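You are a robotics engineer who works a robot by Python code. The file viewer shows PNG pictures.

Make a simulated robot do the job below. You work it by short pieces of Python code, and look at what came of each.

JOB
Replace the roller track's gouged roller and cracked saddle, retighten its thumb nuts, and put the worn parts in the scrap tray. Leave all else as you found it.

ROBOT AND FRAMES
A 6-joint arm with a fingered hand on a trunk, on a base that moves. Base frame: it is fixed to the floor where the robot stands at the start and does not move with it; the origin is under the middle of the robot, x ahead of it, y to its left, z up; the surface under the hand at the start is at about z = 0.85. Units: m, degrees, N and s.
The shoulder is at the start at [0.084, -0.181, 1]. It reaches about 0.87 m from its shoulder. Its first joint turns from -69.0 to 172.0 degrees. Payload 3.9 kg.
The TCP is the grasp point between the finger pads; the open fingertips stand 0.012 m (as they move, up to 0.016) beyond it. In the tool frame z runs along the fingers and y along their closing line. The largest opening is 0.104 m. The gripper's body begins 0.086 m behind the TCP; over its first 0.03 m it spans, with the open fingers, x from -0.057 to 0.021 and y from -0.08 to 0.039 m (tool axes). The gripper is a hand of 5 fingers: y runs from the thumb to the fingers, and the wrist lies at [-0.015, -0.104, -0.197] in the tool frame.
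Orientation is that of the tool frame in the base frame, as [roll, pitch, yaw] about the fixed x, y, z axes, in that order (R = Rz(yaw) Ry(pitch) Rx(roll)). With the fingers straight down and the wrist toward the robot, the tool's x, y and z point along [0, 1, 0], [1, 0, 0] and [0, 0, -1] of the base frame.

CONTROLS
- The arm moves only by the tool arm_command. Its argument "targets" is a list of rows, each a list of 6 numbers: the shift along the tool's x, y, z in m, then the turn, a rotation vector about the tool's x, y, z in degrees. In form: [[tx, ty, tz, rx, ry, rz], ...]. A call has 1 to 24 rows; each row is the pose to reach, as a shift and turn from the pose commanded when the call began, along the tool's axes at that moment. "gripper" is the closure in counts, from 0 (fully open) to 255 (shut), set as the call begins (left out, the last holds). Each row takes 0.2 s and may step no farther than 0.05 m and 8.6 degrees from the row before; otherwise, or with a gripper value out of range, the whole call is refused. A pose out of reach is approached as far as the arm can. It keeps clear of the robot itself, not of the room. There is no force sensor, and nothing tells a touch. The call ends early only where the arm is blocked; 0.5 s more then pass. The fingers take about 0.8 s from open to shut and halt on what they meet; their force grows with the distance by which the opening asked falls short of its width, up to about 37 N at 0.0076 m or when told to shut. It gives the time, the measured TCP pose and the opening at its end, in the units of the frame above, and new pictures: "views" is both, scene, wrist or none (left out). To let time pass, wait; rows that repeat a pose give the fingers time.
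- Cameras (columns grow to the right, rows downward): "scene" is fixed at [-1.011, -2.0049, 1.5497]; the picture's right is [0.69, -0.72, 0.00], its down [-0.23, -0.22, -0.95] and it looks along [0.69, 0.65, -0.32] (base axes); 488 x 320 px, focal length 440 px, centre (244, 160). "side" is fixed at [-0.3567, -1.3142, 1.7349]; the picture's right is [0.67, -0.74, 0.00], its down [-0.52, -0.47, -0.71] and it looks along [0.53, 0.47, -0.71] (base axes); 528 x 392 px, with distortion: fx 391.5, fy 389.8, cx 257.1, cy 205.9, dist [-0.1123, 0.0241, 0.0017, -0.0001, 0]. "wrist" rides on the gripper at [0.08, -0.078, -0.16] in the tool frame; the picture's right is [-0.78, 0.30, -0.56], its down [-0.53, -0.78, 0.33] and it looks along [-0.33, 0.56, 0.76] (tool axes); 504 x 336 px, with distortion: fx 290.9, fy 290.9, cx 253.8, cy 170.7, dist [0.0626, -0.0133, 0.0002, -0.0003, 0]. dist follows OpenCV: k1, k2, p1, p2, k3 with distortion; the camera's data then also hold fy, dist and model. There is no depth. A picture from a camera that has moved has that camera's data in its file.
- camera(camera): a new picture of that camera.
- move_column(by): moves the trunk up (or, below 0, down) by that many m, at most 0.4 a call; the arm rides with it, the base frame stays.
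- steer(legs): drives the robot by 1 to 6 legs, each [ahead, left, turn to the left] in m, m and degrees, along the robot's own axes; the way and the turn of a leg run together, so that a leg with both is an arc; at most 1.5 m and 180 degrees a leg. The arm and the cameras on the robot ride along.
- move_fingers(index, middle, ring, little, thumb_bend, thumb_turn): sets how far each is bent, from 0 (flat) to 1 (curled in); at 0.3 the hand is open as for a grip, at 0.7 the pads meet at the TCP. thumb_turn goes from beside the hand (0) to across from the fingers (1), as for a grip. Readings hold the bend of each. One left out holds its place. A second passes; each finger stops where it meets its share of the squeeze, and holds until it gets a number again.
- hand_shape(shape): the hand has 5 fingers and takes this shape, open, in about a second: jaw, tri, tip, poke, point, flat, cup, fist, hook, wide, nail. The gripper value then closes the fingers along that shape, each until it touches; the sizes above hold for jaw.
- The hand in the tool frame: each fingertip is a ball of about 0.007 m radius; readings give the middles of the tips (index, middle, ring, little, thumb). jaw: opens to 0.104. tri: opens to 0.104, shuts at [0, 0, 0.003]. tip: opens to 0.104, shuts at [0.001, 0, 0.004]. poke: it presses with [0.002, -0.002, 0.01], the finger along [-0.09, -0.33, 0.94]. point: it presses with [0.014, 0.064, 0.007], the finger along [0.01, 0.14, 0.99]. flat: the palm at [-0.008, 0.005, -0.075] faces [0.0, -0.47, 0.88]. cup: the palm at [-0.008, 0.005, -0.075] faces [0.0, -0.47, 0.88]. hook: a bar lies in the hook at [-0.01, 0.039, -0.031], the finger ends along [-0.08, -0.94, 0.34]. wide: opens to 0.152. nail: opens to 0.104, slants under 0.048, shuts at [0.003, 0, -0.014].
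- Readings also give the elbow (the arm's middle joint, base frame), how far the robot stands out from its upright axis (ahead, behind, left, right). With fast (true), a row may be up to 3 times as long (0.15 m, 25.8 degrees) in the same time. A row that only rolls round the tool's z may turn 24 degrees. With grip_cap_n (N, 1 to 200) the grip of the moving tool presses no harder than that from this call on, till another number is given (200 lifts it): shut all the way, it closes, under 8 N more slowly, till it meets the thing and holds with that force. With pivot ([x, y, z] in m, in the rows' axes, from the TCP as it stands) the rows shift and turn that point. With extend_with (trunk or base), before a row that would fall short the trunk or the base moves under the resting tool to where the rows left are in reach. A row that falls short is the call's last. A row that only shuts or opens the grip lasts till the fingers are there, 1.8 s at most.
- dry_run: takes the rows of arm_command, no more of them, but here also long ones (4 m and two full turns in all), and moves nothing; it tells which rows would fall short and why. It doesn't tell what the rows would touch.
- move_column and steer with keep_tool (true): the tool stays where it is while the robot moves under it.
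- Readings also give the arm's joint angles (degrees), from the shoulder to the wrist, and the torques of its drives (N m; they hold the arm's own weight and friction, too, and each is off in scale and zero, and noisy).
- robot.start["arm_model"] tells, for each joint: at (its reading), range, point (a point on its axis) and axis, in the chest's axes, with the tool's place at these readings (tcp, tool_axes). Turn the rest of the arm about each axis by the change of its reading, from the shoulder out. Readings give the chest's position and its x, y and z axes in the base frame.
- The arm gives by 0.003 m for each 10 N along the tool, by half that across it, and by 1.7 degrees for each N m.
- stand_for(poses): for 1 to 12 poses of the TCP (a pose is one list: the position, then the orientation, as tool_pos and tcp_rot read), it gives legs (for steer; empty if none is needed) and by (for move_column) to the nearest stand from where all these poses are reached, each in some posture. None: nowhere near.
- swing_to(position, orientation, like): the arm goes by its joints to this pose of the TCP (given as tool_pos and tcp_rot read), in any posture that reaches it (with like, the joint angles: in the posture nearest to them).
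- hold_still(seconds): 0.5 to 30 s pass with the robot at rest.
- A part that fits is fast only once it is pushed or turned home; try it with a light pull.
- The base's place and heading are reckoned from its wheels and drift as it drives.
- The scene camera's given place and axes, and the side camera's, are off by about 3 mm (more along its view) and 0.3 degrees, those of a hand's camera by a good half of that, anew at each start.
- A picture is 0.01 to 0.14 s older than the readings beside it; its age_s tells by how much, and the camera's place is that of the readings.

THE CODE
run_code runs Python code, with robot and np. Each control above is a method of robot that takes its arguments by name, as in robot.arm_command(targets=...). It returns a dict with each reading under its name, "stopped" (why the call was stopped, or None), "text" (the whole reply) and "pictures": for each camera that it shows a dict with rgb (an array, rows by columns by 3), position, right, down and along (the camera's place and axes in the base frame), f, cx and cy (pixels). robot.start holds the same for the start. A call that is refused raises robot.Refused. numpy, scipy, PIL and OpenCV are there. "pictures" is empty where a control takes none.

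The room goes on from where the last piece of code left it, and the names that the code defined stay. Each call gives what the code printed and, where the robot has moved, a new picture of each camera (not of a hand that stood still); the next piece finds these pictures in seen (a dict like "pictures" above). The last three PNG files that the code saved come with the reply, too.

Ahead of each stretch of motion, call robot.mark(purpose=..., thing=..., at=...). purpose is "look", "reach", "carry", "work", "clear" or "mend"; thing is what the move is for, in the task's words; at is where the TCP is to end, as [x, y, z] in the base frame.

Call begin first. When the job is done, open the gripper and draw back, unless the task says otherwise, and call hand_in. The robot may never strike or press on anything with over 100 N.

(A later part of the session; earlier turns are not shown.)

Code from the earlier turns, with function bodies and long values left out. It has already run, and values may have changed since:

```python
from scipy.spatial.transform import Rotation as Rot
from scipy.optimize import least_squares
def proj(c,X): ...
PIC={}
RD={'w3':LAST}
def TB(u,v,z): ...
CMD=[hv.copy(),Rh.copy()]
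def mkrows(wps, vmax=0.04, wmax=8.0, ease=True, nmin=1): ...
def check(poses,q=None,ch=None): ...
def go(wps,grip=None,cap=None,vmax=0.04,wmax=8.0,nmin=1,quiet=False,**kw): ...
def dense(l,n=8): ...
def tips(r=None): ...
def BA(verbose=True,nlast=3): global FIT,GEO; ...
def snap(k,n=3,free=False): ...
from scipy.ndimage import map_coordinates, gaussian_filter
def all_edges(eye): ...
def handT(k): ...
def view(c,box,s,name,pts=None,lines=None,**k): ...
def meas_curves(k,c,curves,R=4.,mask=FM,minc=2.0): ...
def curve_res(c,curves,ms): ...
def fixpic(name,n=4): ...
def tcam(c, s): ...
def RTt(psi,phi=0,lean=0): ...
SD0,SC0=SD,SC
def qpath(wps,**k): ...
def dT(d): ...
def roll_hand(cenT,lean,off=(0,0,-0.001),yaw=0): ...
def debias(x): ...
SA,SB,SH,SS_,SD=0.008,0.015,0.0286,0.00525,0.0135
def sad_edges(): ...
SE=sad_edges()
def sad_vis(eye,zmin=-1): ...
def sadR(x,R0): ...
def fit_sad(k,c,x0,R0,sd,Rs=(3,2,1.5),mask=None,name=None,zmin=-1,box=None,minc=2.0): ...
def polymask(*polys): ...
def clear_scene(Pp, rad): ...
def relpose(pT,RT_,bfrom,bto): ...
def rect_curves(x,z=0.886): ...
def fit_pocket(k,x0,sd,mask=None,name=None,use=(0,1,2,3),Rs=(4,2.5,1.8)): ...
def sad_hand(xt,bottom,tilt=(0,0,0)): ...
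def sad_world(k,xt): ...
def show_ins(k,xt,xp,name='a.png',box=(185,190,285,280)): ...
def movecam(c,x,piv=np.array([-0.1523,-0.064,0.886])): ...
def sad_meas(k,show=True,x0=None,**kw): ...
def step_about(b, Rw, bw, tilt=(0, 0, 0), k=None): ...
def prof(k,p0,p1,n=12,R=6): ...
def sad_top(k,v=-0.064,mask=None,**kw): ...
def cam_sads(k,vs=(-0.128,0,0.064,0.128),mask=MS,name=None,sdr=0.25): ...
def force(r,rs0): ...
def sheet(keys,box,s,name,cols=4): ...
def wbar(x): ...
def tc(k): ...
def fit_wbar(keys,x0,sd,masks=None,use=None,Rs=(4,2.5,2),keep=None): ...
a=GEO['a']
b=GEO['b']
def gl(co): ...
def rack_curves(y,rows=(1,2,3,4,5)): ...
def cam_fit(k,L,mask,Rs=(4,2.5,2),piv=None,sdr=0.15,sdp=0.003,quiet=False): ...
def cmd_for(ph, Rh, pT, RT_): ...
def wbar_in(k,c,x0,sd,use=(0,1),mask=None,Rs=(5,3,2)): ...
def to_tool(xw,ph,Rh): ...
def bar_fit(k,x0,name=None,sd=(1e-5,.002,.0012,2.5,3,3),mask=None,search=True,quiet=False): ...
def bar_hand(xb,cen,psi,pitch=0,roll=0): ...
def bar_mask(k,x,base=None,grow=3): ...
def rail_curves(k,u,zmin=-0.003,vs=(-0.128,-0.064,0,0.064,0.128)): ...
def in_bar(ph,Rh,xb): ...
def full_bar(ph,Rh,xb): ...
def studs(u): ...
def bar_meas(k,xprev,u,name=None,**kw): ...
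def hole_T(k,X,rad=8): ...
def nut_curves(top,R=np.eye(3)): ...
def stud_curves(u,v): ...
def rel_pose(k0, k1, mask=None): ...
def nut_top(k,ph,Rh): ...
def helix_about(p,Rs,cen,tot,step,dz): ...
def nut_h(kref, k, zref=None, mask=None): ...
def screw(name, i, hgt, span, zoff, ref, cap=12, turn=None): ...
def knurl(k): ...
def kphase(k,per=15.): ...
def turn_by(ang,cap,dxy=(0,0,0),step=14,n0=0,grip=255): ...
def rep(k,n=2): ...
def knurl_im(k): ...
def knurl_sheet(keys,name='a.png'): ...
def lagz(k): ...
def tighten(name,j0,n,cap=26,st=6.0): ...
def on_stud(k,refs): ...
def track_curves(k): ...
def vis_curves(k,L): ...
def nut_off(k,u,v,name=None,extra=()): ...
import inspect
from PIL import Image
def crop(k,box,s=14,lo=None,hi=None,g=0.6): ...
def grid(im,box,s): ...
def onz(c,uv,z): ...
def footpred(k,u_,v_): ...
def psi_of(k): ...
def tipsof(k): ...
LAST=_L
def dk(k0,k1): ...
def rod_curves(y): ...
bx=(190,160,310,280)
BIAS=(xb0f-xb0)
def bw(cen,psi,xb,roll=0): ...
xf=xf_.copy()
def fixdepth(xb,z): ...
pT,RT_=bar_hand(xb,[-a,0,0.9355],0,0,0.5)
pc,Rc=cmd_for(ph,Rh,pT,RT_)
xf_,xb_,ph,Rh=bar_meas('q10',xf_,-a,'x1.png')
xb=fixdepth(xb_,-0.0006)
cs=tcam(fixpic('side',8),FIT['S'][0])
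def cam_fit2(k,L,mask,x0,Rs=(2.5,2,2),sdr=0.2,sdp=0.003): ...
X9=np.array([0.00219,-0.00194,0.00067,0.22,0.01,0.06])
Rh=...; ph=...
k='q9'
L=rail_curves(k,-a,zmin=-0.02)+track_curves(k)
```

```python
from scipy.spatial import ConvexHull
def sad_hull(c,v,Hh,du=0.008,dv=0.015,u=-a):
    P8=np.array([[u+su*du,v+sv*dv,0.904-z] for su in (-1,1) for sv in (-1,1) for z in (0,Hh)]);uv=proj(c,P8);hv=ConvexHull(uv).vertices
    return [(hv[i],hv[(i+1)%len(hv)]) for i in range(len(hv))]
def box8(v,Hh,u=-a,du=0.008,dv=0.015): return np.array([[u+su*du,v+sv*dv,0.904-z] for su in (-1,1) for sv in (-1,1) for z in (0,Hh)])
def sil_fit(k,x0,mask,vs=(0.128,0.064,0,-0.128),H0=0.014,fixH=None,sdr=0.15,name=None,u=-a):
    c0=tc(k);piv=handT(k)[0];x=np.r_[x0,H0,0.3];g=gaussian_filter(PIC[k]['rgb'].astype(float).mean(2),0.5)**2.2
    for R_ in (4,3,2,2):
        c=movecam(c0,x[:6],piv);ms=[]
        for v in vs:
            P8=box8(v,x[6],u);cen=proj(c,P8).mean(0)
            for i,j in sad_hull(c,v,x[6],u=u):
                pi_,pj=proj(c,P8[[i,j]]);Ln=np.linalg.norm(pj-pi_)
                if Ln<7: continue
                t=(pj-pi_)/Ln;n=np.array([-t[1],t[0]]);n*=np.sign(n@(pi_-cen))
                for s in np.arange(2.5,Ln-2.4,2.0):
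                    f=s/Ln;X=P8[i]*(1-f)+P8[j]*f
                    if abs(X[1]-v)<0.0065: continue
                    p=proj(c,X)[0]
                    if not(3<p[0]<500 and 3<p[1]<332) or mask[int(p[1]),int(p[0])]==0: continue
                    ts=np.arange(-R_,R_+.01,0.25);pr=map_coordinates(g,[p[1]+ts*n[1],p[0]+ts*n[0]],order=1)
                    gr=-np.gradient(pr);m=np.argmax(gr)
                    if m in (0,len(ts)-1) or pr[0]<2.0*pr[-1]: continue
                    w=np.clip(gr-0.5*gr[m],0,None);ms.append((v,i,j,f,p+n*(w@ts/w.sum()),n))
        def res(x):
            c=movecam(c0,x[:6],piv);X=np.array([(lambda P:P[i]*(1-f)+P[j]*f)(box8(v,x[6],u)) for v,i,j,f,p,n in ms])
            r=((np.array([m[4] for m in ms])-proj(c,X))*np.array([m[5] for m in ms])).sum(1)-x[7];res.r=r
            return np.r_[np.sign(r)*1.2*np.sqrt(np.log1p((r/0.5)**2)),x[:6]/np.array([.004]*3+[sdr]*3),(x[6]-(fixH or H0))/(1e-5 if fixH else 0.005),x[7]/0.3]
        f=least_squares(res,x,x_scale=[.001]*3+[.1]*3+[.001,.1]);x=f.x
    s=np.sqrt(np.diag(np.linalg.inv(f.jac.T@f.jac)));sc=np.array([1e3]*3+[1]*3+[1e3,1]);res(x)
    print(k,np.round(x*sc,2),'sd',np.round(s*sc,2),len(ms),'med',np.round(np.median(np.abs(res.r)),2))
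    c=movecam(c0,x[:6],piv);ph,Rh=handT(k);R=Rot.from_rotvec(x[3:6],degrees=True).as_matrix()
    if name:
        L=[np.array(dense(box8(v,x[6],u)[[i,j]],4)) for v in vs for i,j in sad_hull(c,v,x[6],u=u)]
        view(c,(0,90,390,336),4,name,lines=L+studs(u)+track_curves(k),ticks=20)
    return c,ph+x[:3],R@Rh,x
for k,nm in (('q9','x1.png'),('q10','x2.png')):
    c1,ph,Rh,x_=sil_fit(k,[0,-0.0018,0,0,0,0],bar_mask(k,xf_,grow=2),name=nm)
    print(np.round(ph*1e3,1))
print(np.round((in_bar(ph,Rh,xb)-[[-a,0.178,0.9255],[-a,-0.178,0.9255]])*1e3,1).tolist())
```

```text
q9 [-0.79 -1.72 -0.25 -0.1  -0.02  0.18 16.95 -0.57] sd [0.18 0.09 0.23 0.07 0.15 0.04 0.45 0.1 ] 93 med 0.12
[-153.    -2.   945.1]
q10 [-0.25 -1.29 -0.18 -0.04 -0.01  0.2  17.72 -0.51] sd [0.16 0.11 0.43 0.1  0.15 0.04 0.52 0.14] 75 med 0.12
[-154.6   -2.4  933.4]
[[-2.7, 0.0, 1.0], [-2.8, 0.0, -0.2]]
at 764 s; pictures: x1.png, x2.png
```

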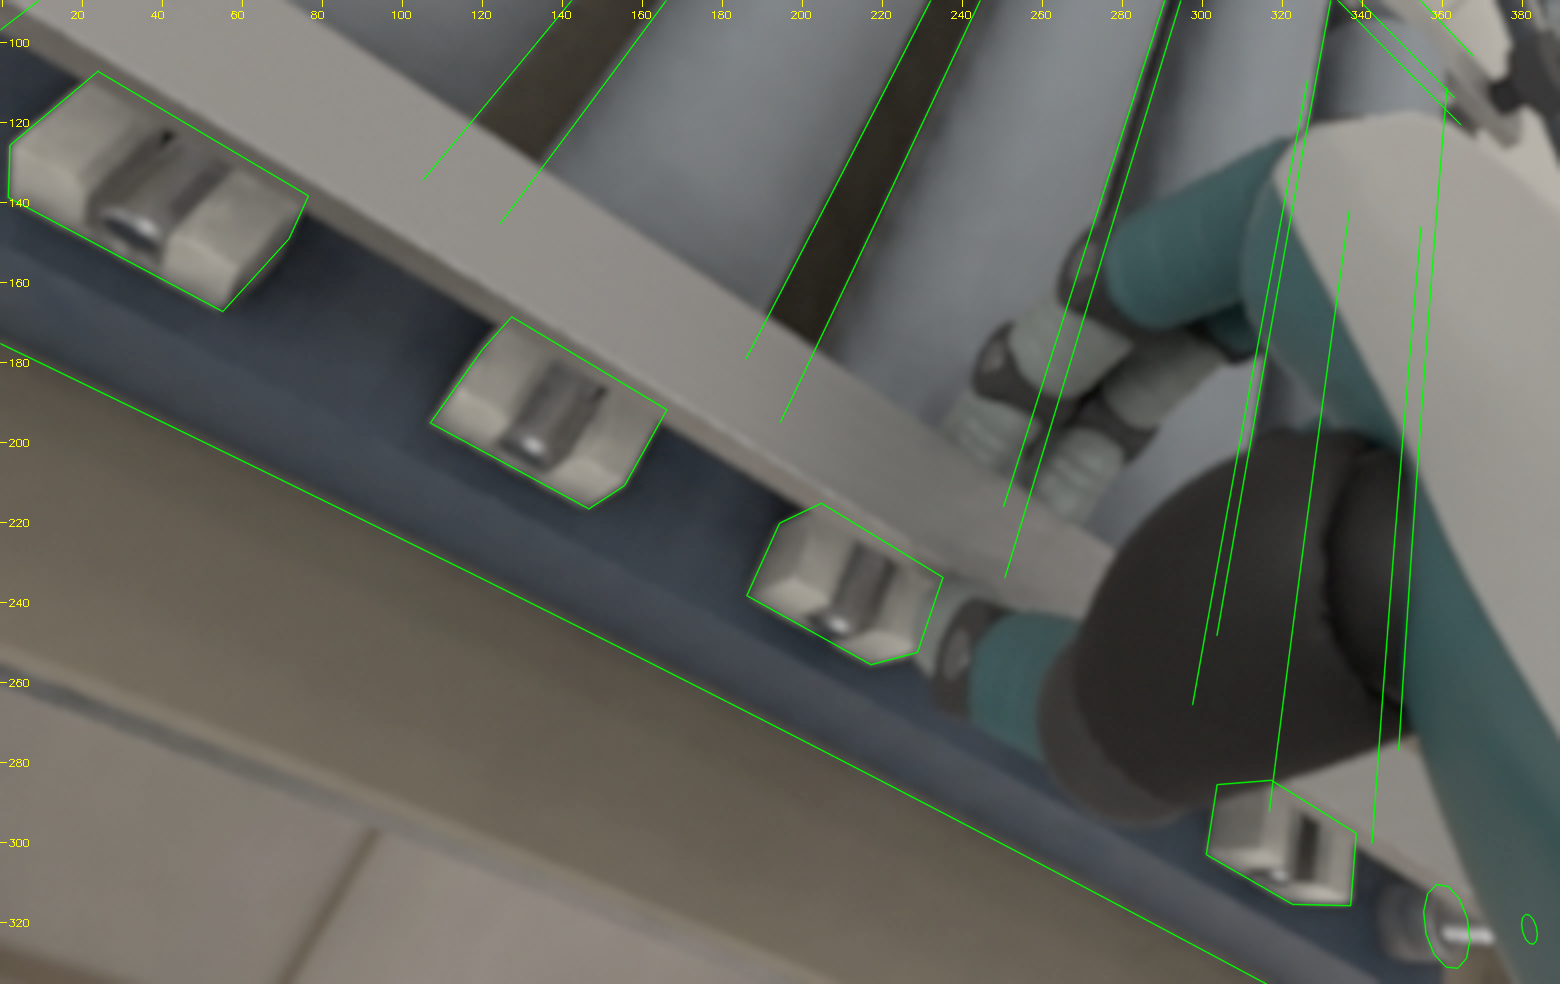

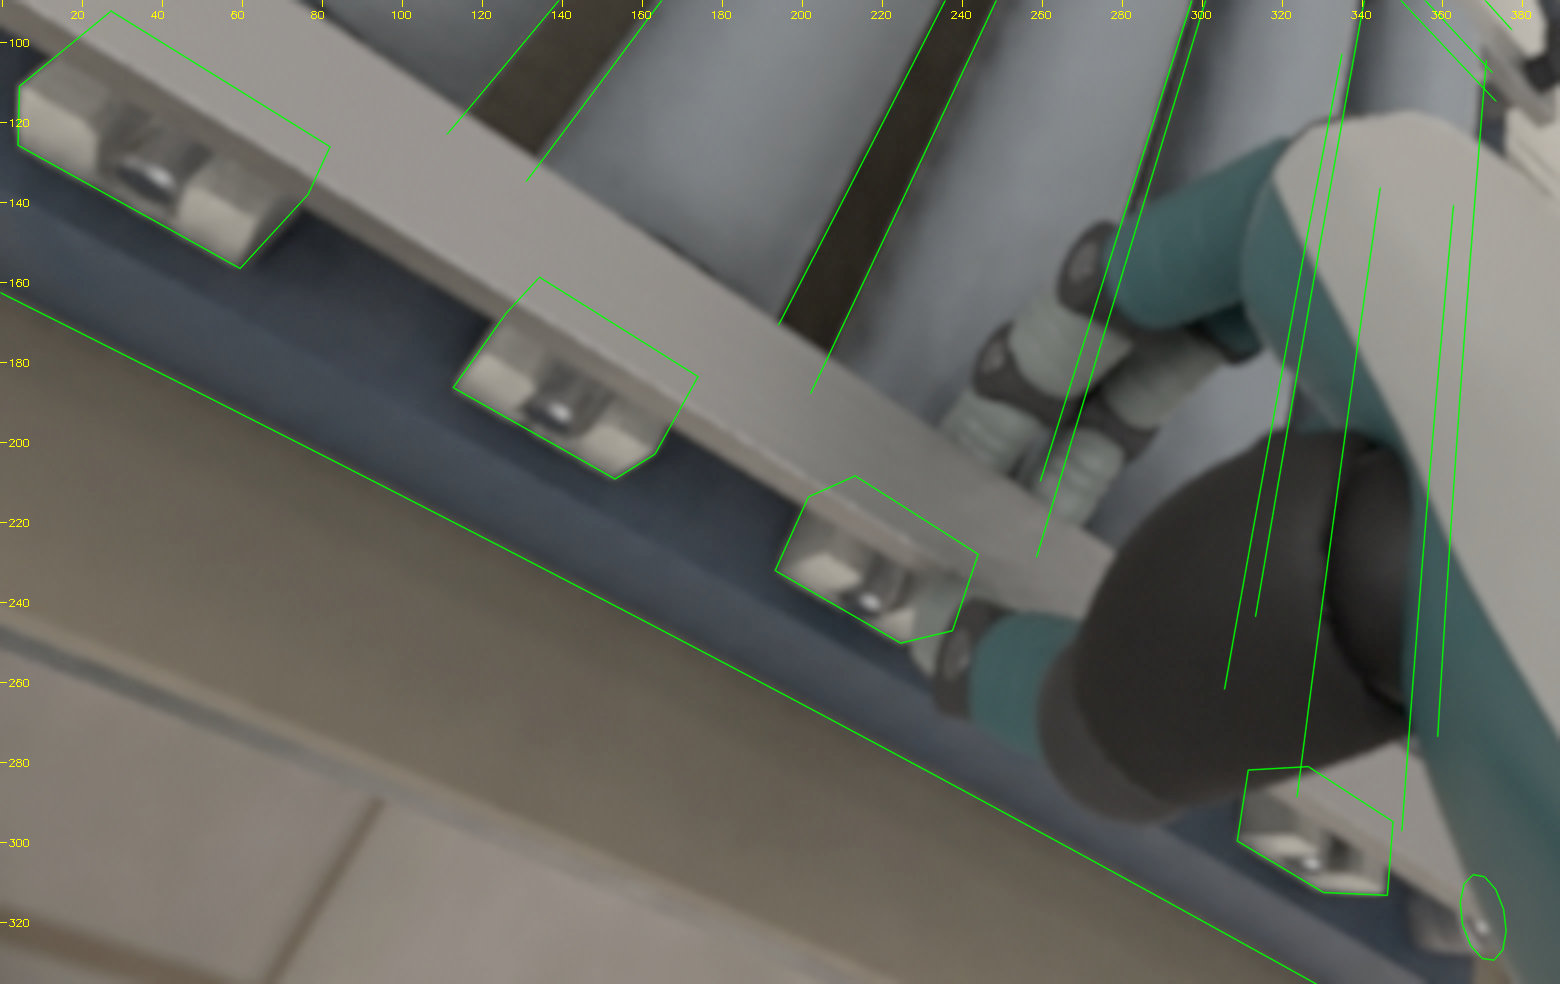

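```python
def bar_meas2(k,xprev,zfix=-0.0006,name=None):
    xf=bar_fit(k,xprev);xb=fixdepth(xf-BIAS,zfix)
    c1,ph,Rh,x_=sil_fit(k,[-0.0004,-0.0015,0,0,0,0.18],bar_mask(k,xf,grow=2),fixH=0.0173,name=name)
    H=in_bar(ph,Rh,xb);e=(H[:,0]+a)+(H[:,2]-0.9255)*0.4875
    print('hand',np.round(ph*1e3,1),'holes',np.round((H-[[-a,0.178,0.9255],[-a,-0.178,0.9255]])*1e3,1).tolist(),'lateral if on the stud tops',np.round(e*1e3,1));return xf,xb,ph,Rh
xf_,xb,ph,Rh=bar_meas2('q10',xf_)
r=go([(CMD[0]+dT([0.0027,0,0.0008]),CMD[1])],nmin=2)
snap('q11',4);xf_,xb,ph,Rh=bar_meas2('q11',xf_)
cs=tcam(fixpic('side',8),FIT['S'][0]);view(cs,(160,195,200,230),24,'x2.png',lines=full_bar(ph,Rh,xb)+studs(-a),ticks=5)
try:
    print(type(SD0),SD0.keys() if hasattr(SD0,'keys') else '')
    view(tcam(SD0,FIT['S'][0]),(160,195,200,230),24,'x1.png',lines=wbar([-a,0,0.912,90])+studs(-a),ticks=5)
except Exception as e: print(e)
```

```text
q10 bar [ 2.4   0.99  2.04  2.13  3.49 -0.  ] sd [0.01 0.32 0.72 0.4  0.45 0.2 ] [35 40 45] med 0.14
q10 [-0.27 -1.28  0.14 -0.05 -0.02  0.19 17.3  -0.45] sd [0.16 0.11 0.2  0.1  0.15 0.04 0.01 0.13] 75 med 0.1
hand [-154.6   -2.4  933.7] holes [[-2.7, 0.1, 1.4], [-2.8, 0.1, -0.0]] lateral if on the stud tops [-2.1 -2.8]
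t 764.6 stop None dp mm [0.1 0.8 0.3] dr [ 0.5 -0.1 -0.1] w 0.0187 at [-0.1518 -0.0001  0.9345]
q11 bar [ 2.4   0.93  1.94  2.08  3.33 -0.03] sd [0.01 0.32 0.71 0.41 0.45 0.21] [34 40 45] med 0.14
q11 [-1.24 -2.08 -0.94 -0.05 -0.03  0.18 17.3  -0.55] sd [0.17 0.1  0.18 0.09 0.15 0.04 0.01 0.1 ] 79 med 0.13
hand [-152.4   -2.9  933.9] holes [[-0.5, -0.4, 1.0], [-0.6, -0.4, 0.7]] lateral if on the stud tops [-0.  -0.2]
<class 'dict'> dict_keys(['position', 'right', 'down', 'along', 'f', 'cx', 'cy', 'fy', 'dist', 'model', 'age_s', 'rgb'])
at 765 s; pictures: scene, wrist, side, x2.png, x1.png
```

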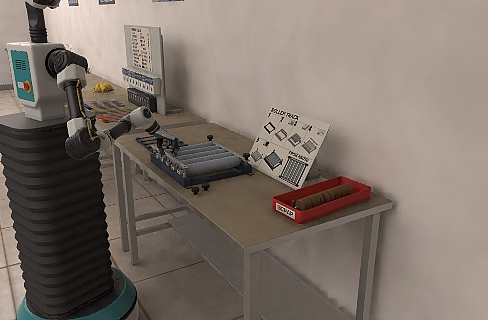

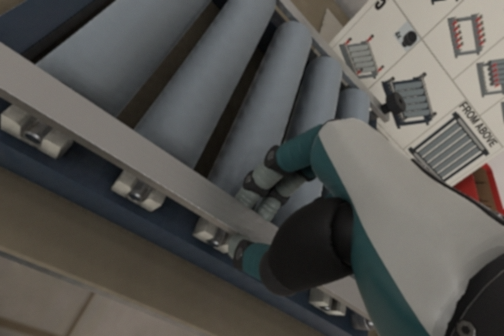

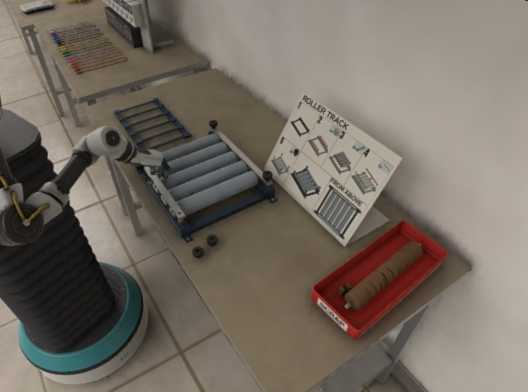

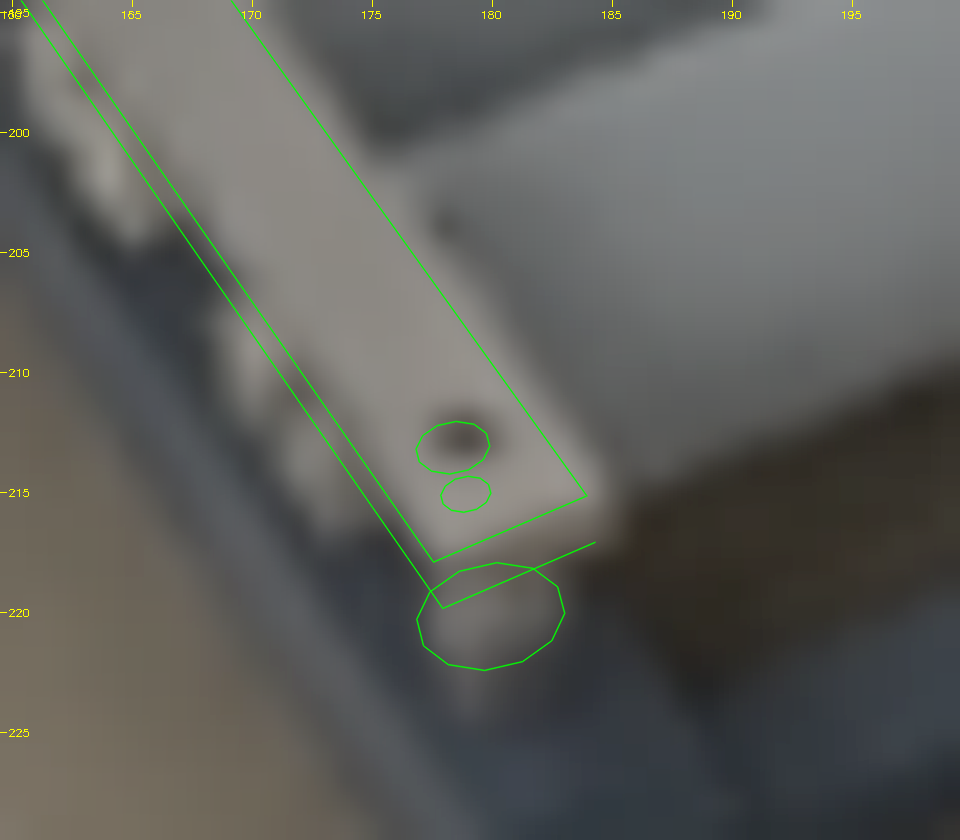

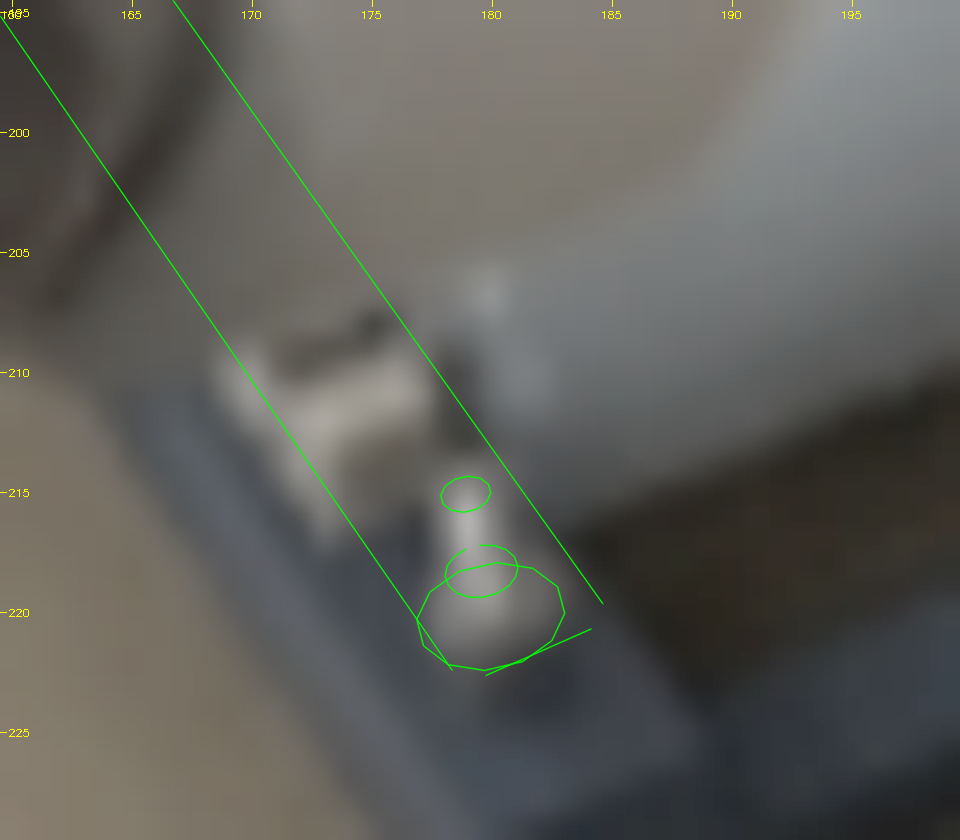

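```python
r=go([(CMD[0]+dT([0.0002,0.0003,-0.0045]),CMD[1])],vmax=0.002)
snap('q12',4);xf_,xb,ph,Rh=bar_meas2('q12',xf_);print(force(LAST,[RD['q10'],RD['q11']])[0],np.round(tips()*1e3,1).tolist())
cs=tcam(fixpic('side',8),FIT['S'][0]);view(cs,(160,195,200,230),24,'x2.png',lines=full_bar(ph,Rh,xb)+studs(-a),ticks=5)
Image.fromarray(np.hstack([grid(crop(k,bx,6,g=0.8),bx,6) for k in ['q11','q12']])).save('x1.png')
```

```text
t 765.8 stop None dp mm [0.4 0.2 2.8] dr [ 0.4 -0.2 -0.2] w 0.0179 at [-0.1512 -0.0002  0.9325]
q12 bar [ 2.4   0.76  1.15  1.78  3.67 -1.83] sd [0.01 0.31 0.71 0.42 0.45 0.2 ] [34 37 40] med 0.14
q12 [-0.7  -1.37  0.06 -0.08 -0.03  0.16 17.3  -0.59] sd [0.17 0.1  0.23 0.09 0.15 0.04 0.01 0.09] 77 med 0.15
hand [-151.3   -1.6  932.7] holes [[-4.8, 0.7, 0.5], [6.4, 0.9, -1.2]] lateral if on the stud tops [-4.5  5.9]
[-3.4 -0.2  8.2] [[8.2, 15.5, 2.0], [-8.8, 14.7, 3.2], [-0.7, -14.8, 2.7]]
at 766 s; pictures: scene, wrist, side, x2.png, x1.png
```

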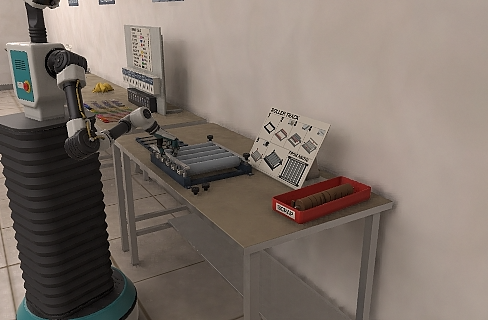

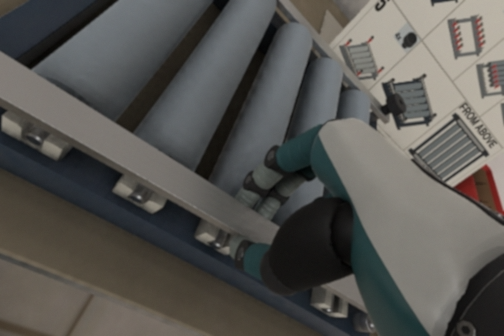

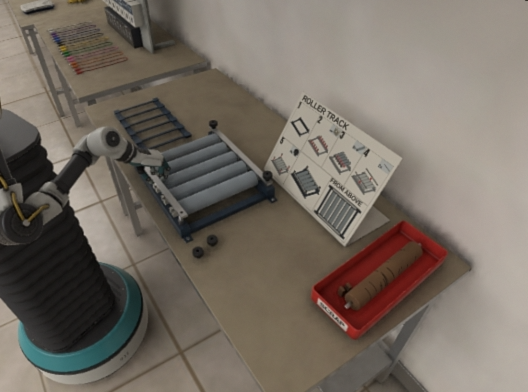

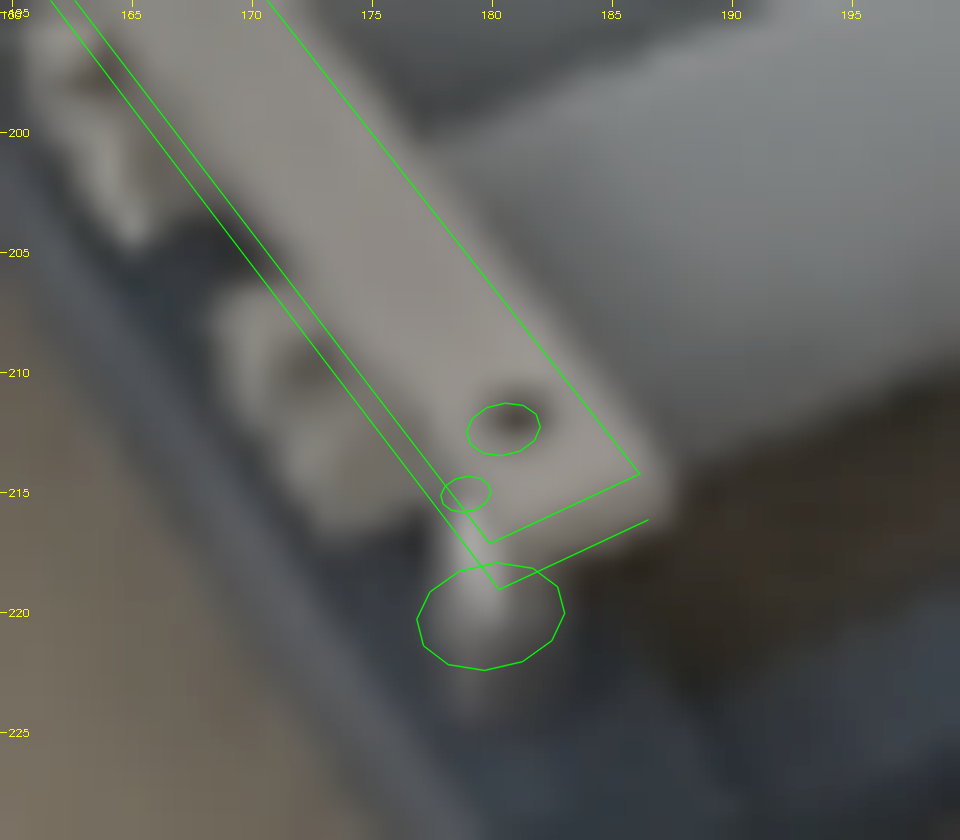

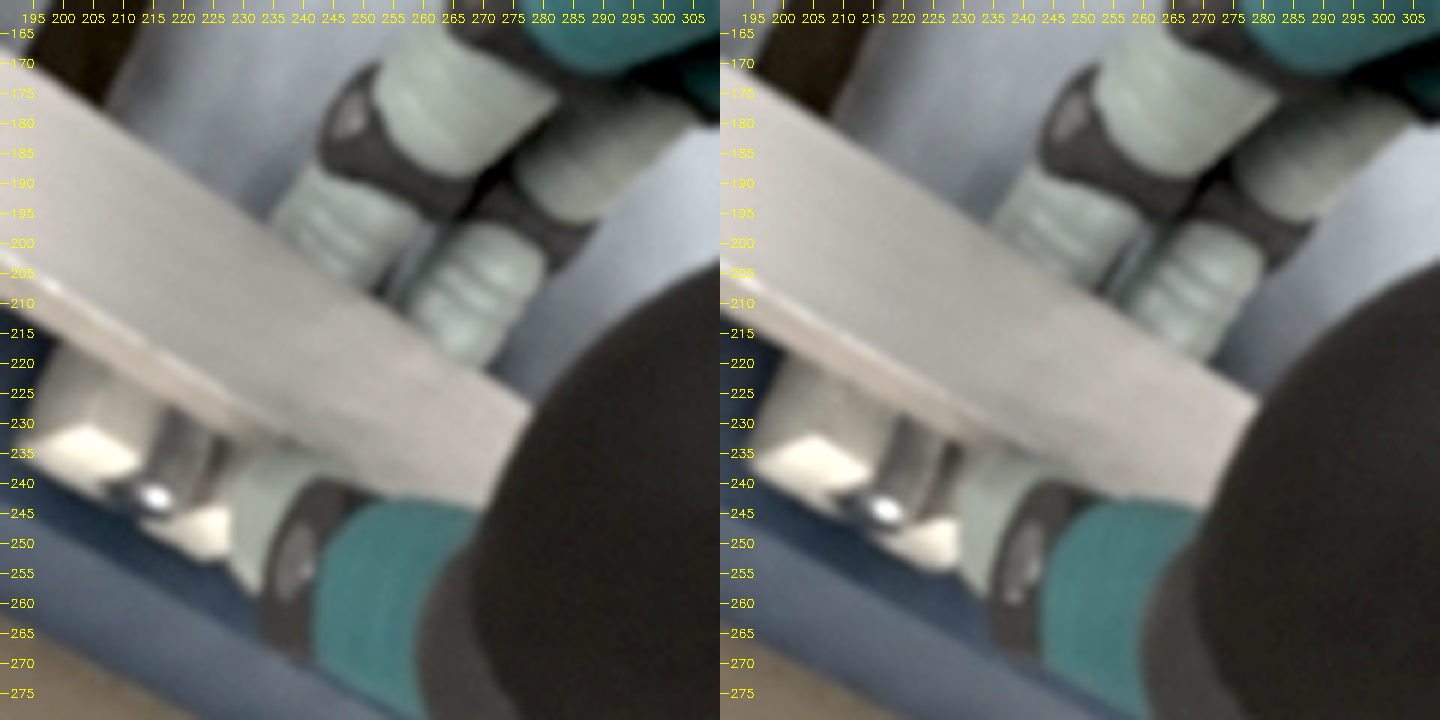

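```python
robot.mark(purpose='mend',thing='near keeper bar',at=[float(x) for x in TB(-a,0,0.930)])
def bar_hand_b(xb,cenb,psi,pitch,roll):
    # cenb: middle of the bar's underside
    Rw=RTt(psi,pitch,roll);return bar_hand(xb,np.array(cenb)-Rw@[0,0,0.008],psi,pitch,roll)
xq=xb.copy();xq[5]=0.0
pT,RT_=bar_hand_b(xq,[-a,0,0.9305],0,0,-14)
ph_free=ph+[0,0,-0.0025]
pc,Rc=cmd_for(ph_free,Rh,pT,RT_);print(np.round((pc-CMD[0])*1e3,1),np.round(Rot.from_matrix(Rc@CMD[1].T).as_rotvec(degrees=True),2))
wp=[(CMD[0]+[0,0,0.0075],CMD[1]),(pc,Rc)]
print(check(mkrows(wp,vmax=0.004,wmax=3.5)),np.round(qpath(wp,vmax=0.004,wmax=3.5)).astype(int).tolist())
```

```text
[-2.8 -0.   7.7] [ -4.2  -13.16   0.04]
{'margin': 15.9, 'elbow': -0.193, 'err': 0.0, 'q': [-33.0, 27.0, 126.0, -18.0, -52.0, 49.0]} [[-25, 32, 0, 127, 1, -69, 41], [-25, 32, 0, 128, 1, -70, 41], [-26, 32, 0, 128, -1, -68, 42], [-29, 31, 0, 128, -5, -63, 43], [-31, 29, 0, 127, -10, -59, 45], [-33, 28, 0, 126, -15, -54, 48], [-33, 27, 0, 126, -18, -52, 49]]
at 766 s; pictures: none, as the robot has not moved
```

```python
r=go(wp,vmax=0.004,wmax=3.5)
snap('q13',4)
xf0=xf_.copy();xf0[5]=-1.0
xf_,xb,ph,Rh=bar_meas2('q13',xf0,name='x1.png');print(np.round(tips()*1e3,1).tolist())
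cs=tcam(fixpic('side',8),FIT['S'][0]);view(cs,(160,195,200,230),24,'x2.png',lines=full_bar(ph,Rh,xb)+studs(-a),ticks=5)
x_=bar_fit('q13',xf_,'x3.png')
```

```text
t 767.5 stop None dp mm [ 0.4  1.5 -0.3] dr [0.2 0.  0.1] w 0.0175 at [-0.1541  0.0002  0.9371]
q13 bar [ 2.4   0.98  1.83  2.93  4.51 -1.56] sd [0.01 0.31 0.71 0.39 0.43 0.19] [34 41 43] med 0.1
q13 [-1.45 -1.97  0.17  0.06 -0.02  0.09 17.3  -0.69] sd [0.15 0.07 0.14 0.06 0.15 0.05 0.01 0.06] 97 med 0.15
hand [-155.3   -2.3  936.9] holes [[-7.5, 0.1, 4.5], [4.1, 0.3, 3.3]] lateral if on the stud tops [-5.3  5.7]
[[7.6, 15.2, 4.3], [-8.4, 16.1, 4.2], [0.0, -15.6, 2.6]]
q13 bar [ 2.4   1.11  2.15  2.9   4.67 -1.63] sd [0.01 0.31 0.7  0.39 0.42 0.19] [34 41 44] med 0.11
at 767 s; pictures: scene, wrist, side, x1.png, x2.png, x3.png
```

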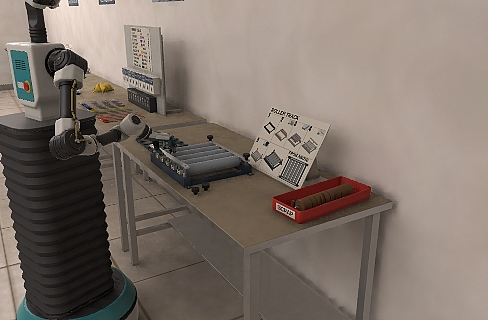

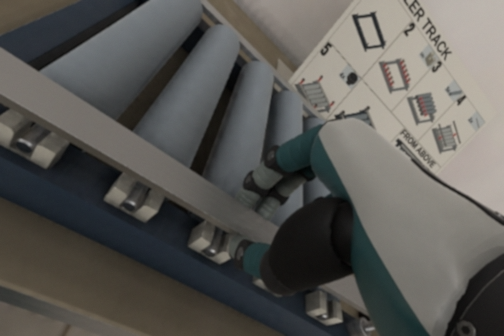

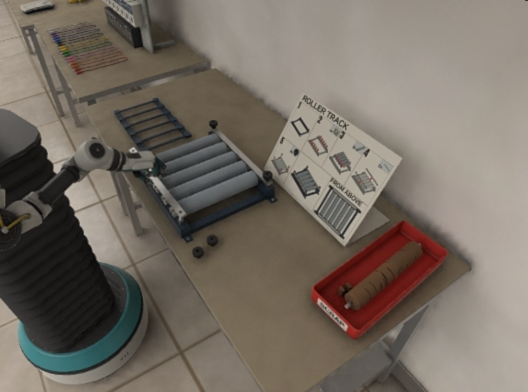

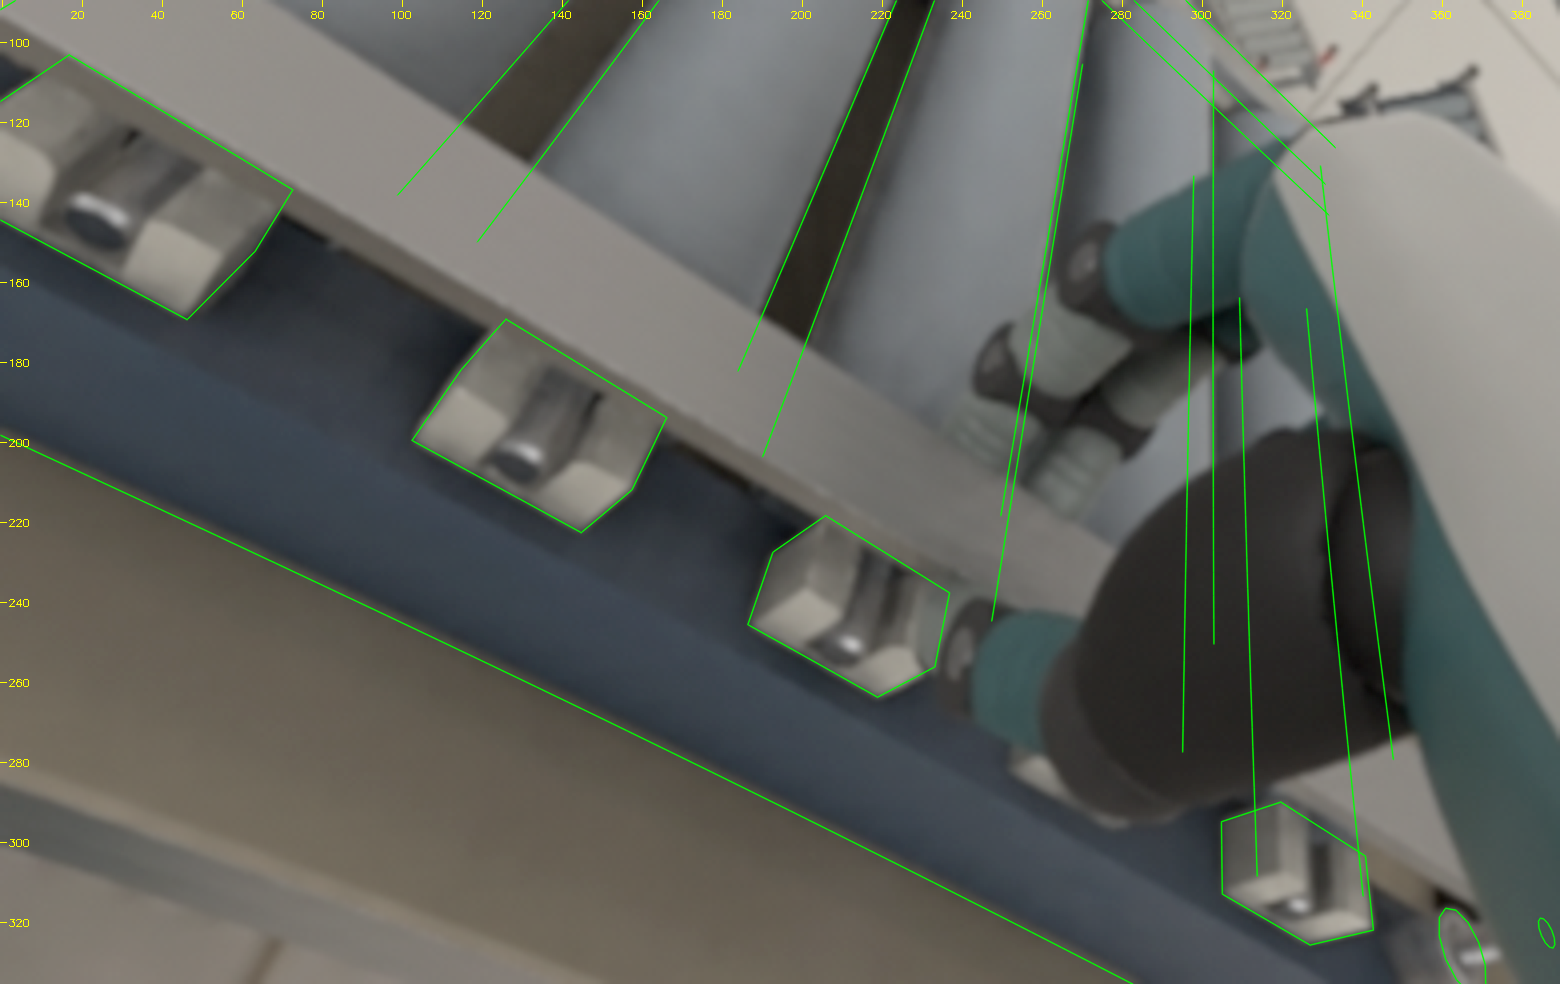

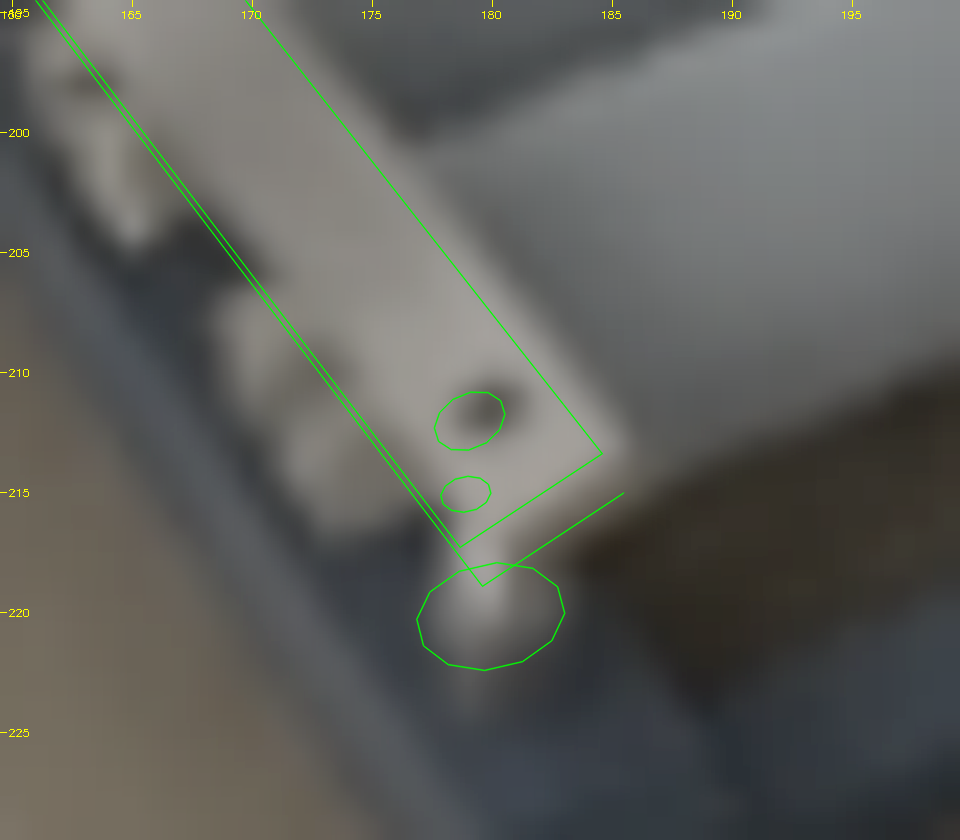

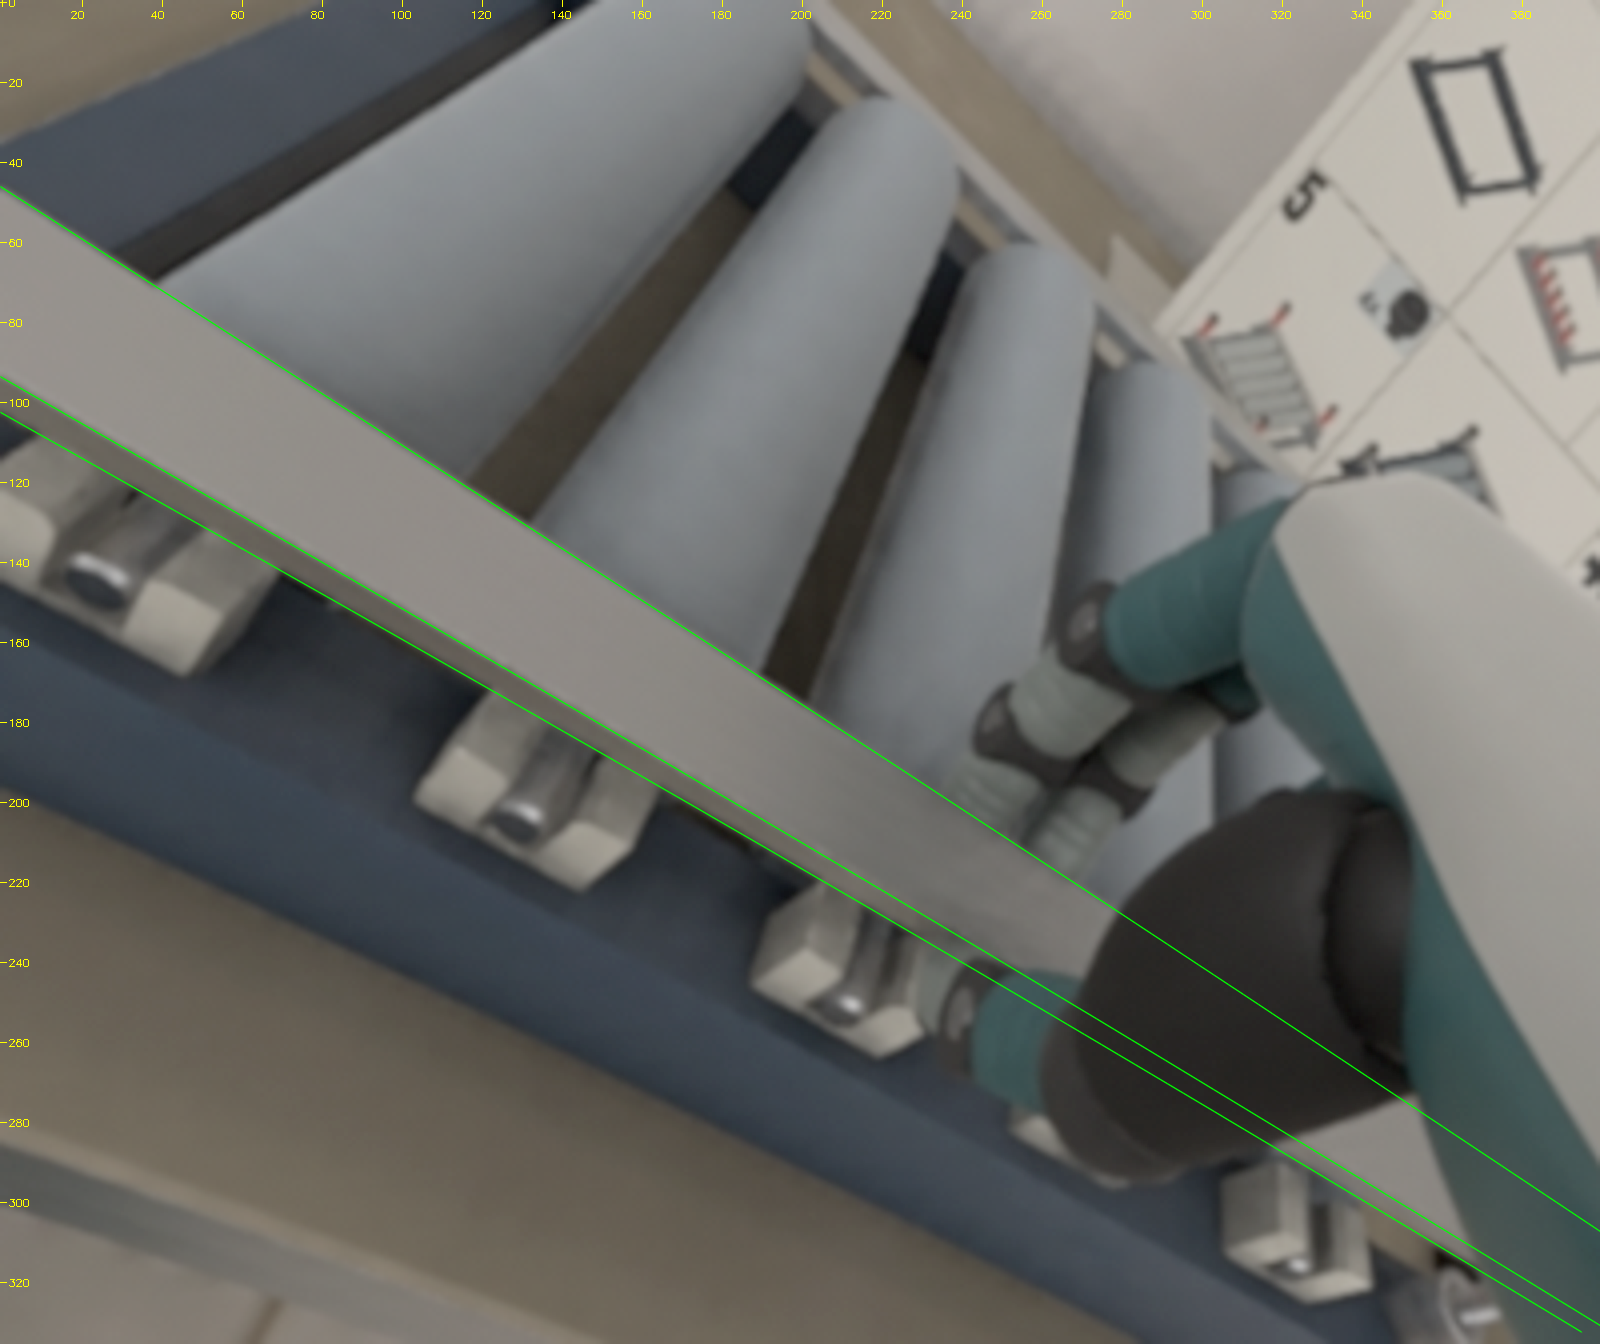

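```python
pT,RT_=bar_hand_b(xb,[-a,0,0.9277],0,0,-14)
pc,Rc=cmd_for(ph,Rh,pT,RT_);print(np.round((pc-CMD[0])*1e3,1),np.round(Rot.from_matrix(Rc@CMD[1].T).as_rotvec(degrees=True),2))
r=go([(pc,Rc)],vmax=0.003,wmax=0.8)
snap('q14',4)
xf_,xb,ph,Rh=bar_meas2('q14',xf_);print(np.round(tips()*1e3,1).tolist())
cs=tcam(fixpic('side',8),FIT['S'][0]);view(cs,(160,195,200,230),24,'x2.png',lines=full_bar(ph,Rh,xb)+studs(-a),ticks=5)
```

```text
[ 1.3 -0.5 -1.7] [-0.56 -1.31 -1.86]
t 768.7 stop None dp mm [ 0.7  1.3 -1.1] dr [ 0.4 -0.3 -0. ] w 0.018 at [-0.1524 -0.0001  0.9345]
q14 bar [ 2.4   1.28  2.51  2.68  4.34 -1.5 ] sd [0.01 0.32 0.72 0.39 0.44 0.2 ] [35 43 44] med 0.16
q14 [-1.7  -1.77  0.44 -0.13 -0.02  0.06 17.3  -0.65] sd [0.16 0.06 0.16 0.07 0.15 0.05 0.01 0.06] 101 med 0.15
hand [-153.4   -2.8  934.8] holes [[1.3, -0.4, 1.6], [-0.3, -0.4, 2.2]] lateral if on the stud tops [2.  0.8]
[[7.6, 15.2, 4.3], [-8.4, 16.1, 4.2], [0.0, -15.6, 2.6]]
at 769 s; pictures: scene, wrist, side, x2.png
```

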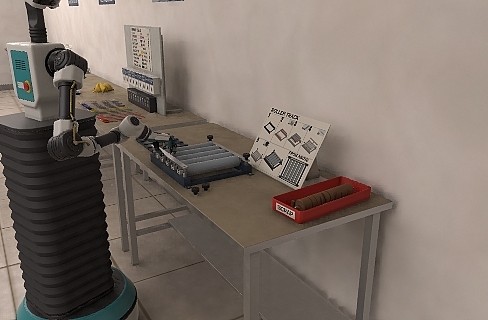

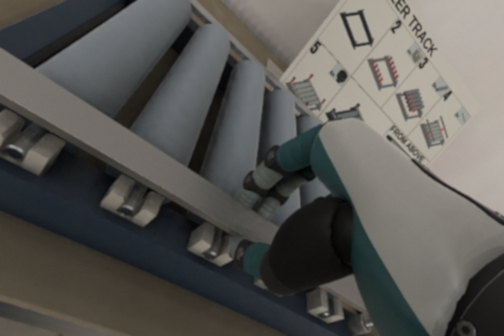

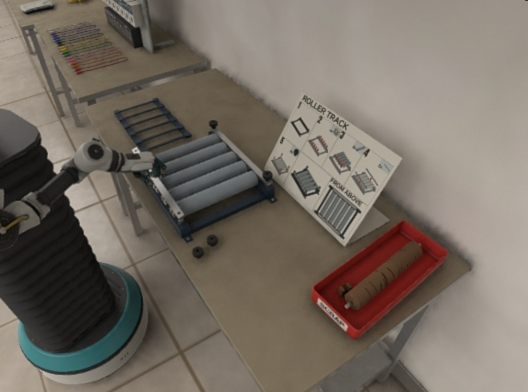

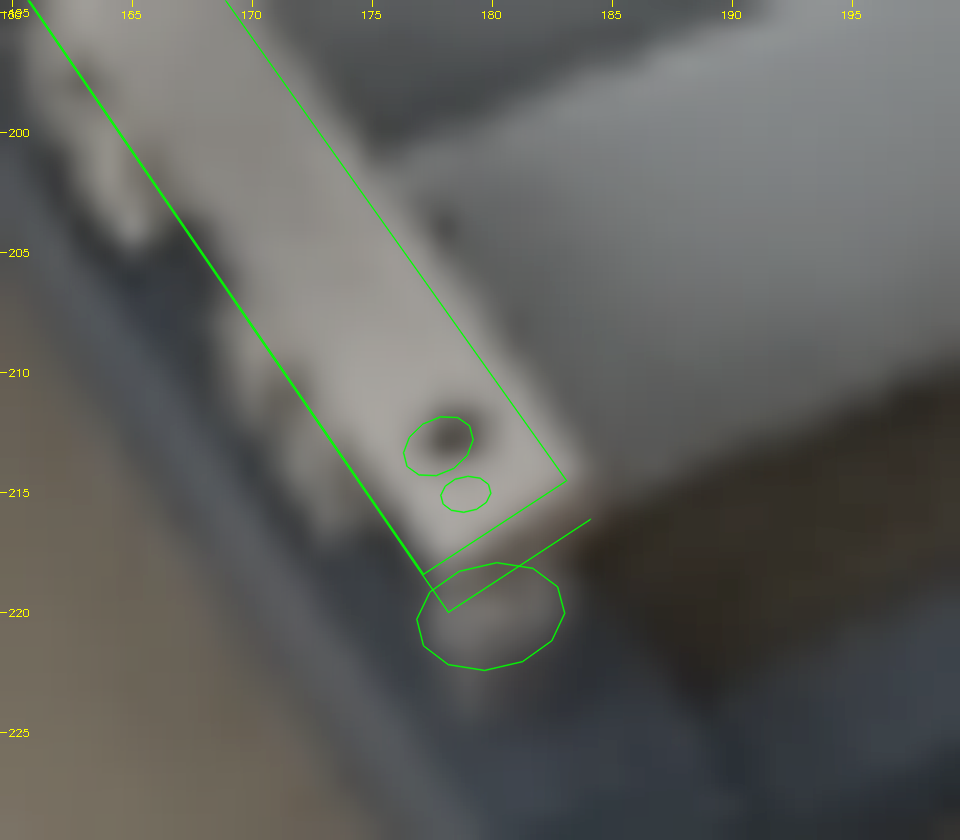

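```python
sd=fixpic('side',16);cs=tcam(sd,FIT['S'][0])
def prof(c,P0,dirv,ts,gam=2.2):
    g=(c['rgb'].astype(float).mean(2)/255)**gam
    return np.array([np.mean([map_coordinates(g,proj(c,p+dirv*t)[0][::-1,None],order=3)[0] for p in P0]) for t in ts])
Rb=Rh@Rot.from_euler('xyz',xb[3:],degrees=True).as_matrix();o_=ph+Rh@xb[:3];ts=np.arange(-0.018,0.0181,0.002)
np.set_printoptions(linewidth=200)
print(np.round(ts*1e3))
for s0,s1 in ((-0.192,-0.186),(-0.168,-0.155),(-0.150,-0.14),(-0.11,-0.09),(-0.05,-0.03)):
    print(s0,np.round(prof(cs,[o_+Rb[:,0]*s for s in np.linspace(s0,s1,5)],Rb[:,1],ts)*1000).astype(int))
c0=tcam(SD0,FIT['S'][0])
print('post',np.round(prof(c0,[np.array([-a,-b-d_,0.904]) for d_ in (0.002,0.004)],np.array([1.,0,0]),ts)*1000).astype(int))
rr=cs['right'].copy();rr[2]=0;rr/=np.linalg.norm(rr)
print('stud',np.round(prof(c0,[np.array([-a,-b,z_]) for z_ in (0.916,0.919,0.922)],rr,ts)*1000).astype(int))
print('far ',np.round(prof(cs,[np.array([a,v_,0.912]) for v_ in np.linspace(-0.15,-0.1,9)],np.array([1.,0,0]),ts)*1000).astype(int))
```

```text
[-18. -16. -14. -12. -10.  -8.  -6.  -4.  -2.  -0.   2.   4.   6.   8.  10.  12.  14.  16.  18.]
-0.192 [ 13  13  11   9  22  99 213 258 253 248 242 236 237 237 206 126  56  38  40]
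-0.168 [ 23  48  70  78  95 145 205 233 236 233 228 221 220 221 200 137  71  45  44]
-0.15 [ 13  23  55  98 122 137 157 173 177 177 175 174 181 191 185 132  68  46  56]
-0.11 [ 27  68 109 113  95 105 135 148 149 149 150 150 147 145 130  89  49  35  37]
-0.05 [ 45 100 127  98  81 155 287 360 360 352 353 357 360 360 321 199  72  24  21]
post [43 30 22 20 23 37 54 63 66 68 58 48 43 29 16  8  4  3  3]
stud [ 68  55  35  28  22  16  17  59 211 283 153  56  31  20  13   9   6   4   4]
far  [ 95  83  67  54  60  99 158 200 212 207 196 187 180 174 159 125  78  45  33]
at 769 s; pictures: none, as the robot has not moved
```

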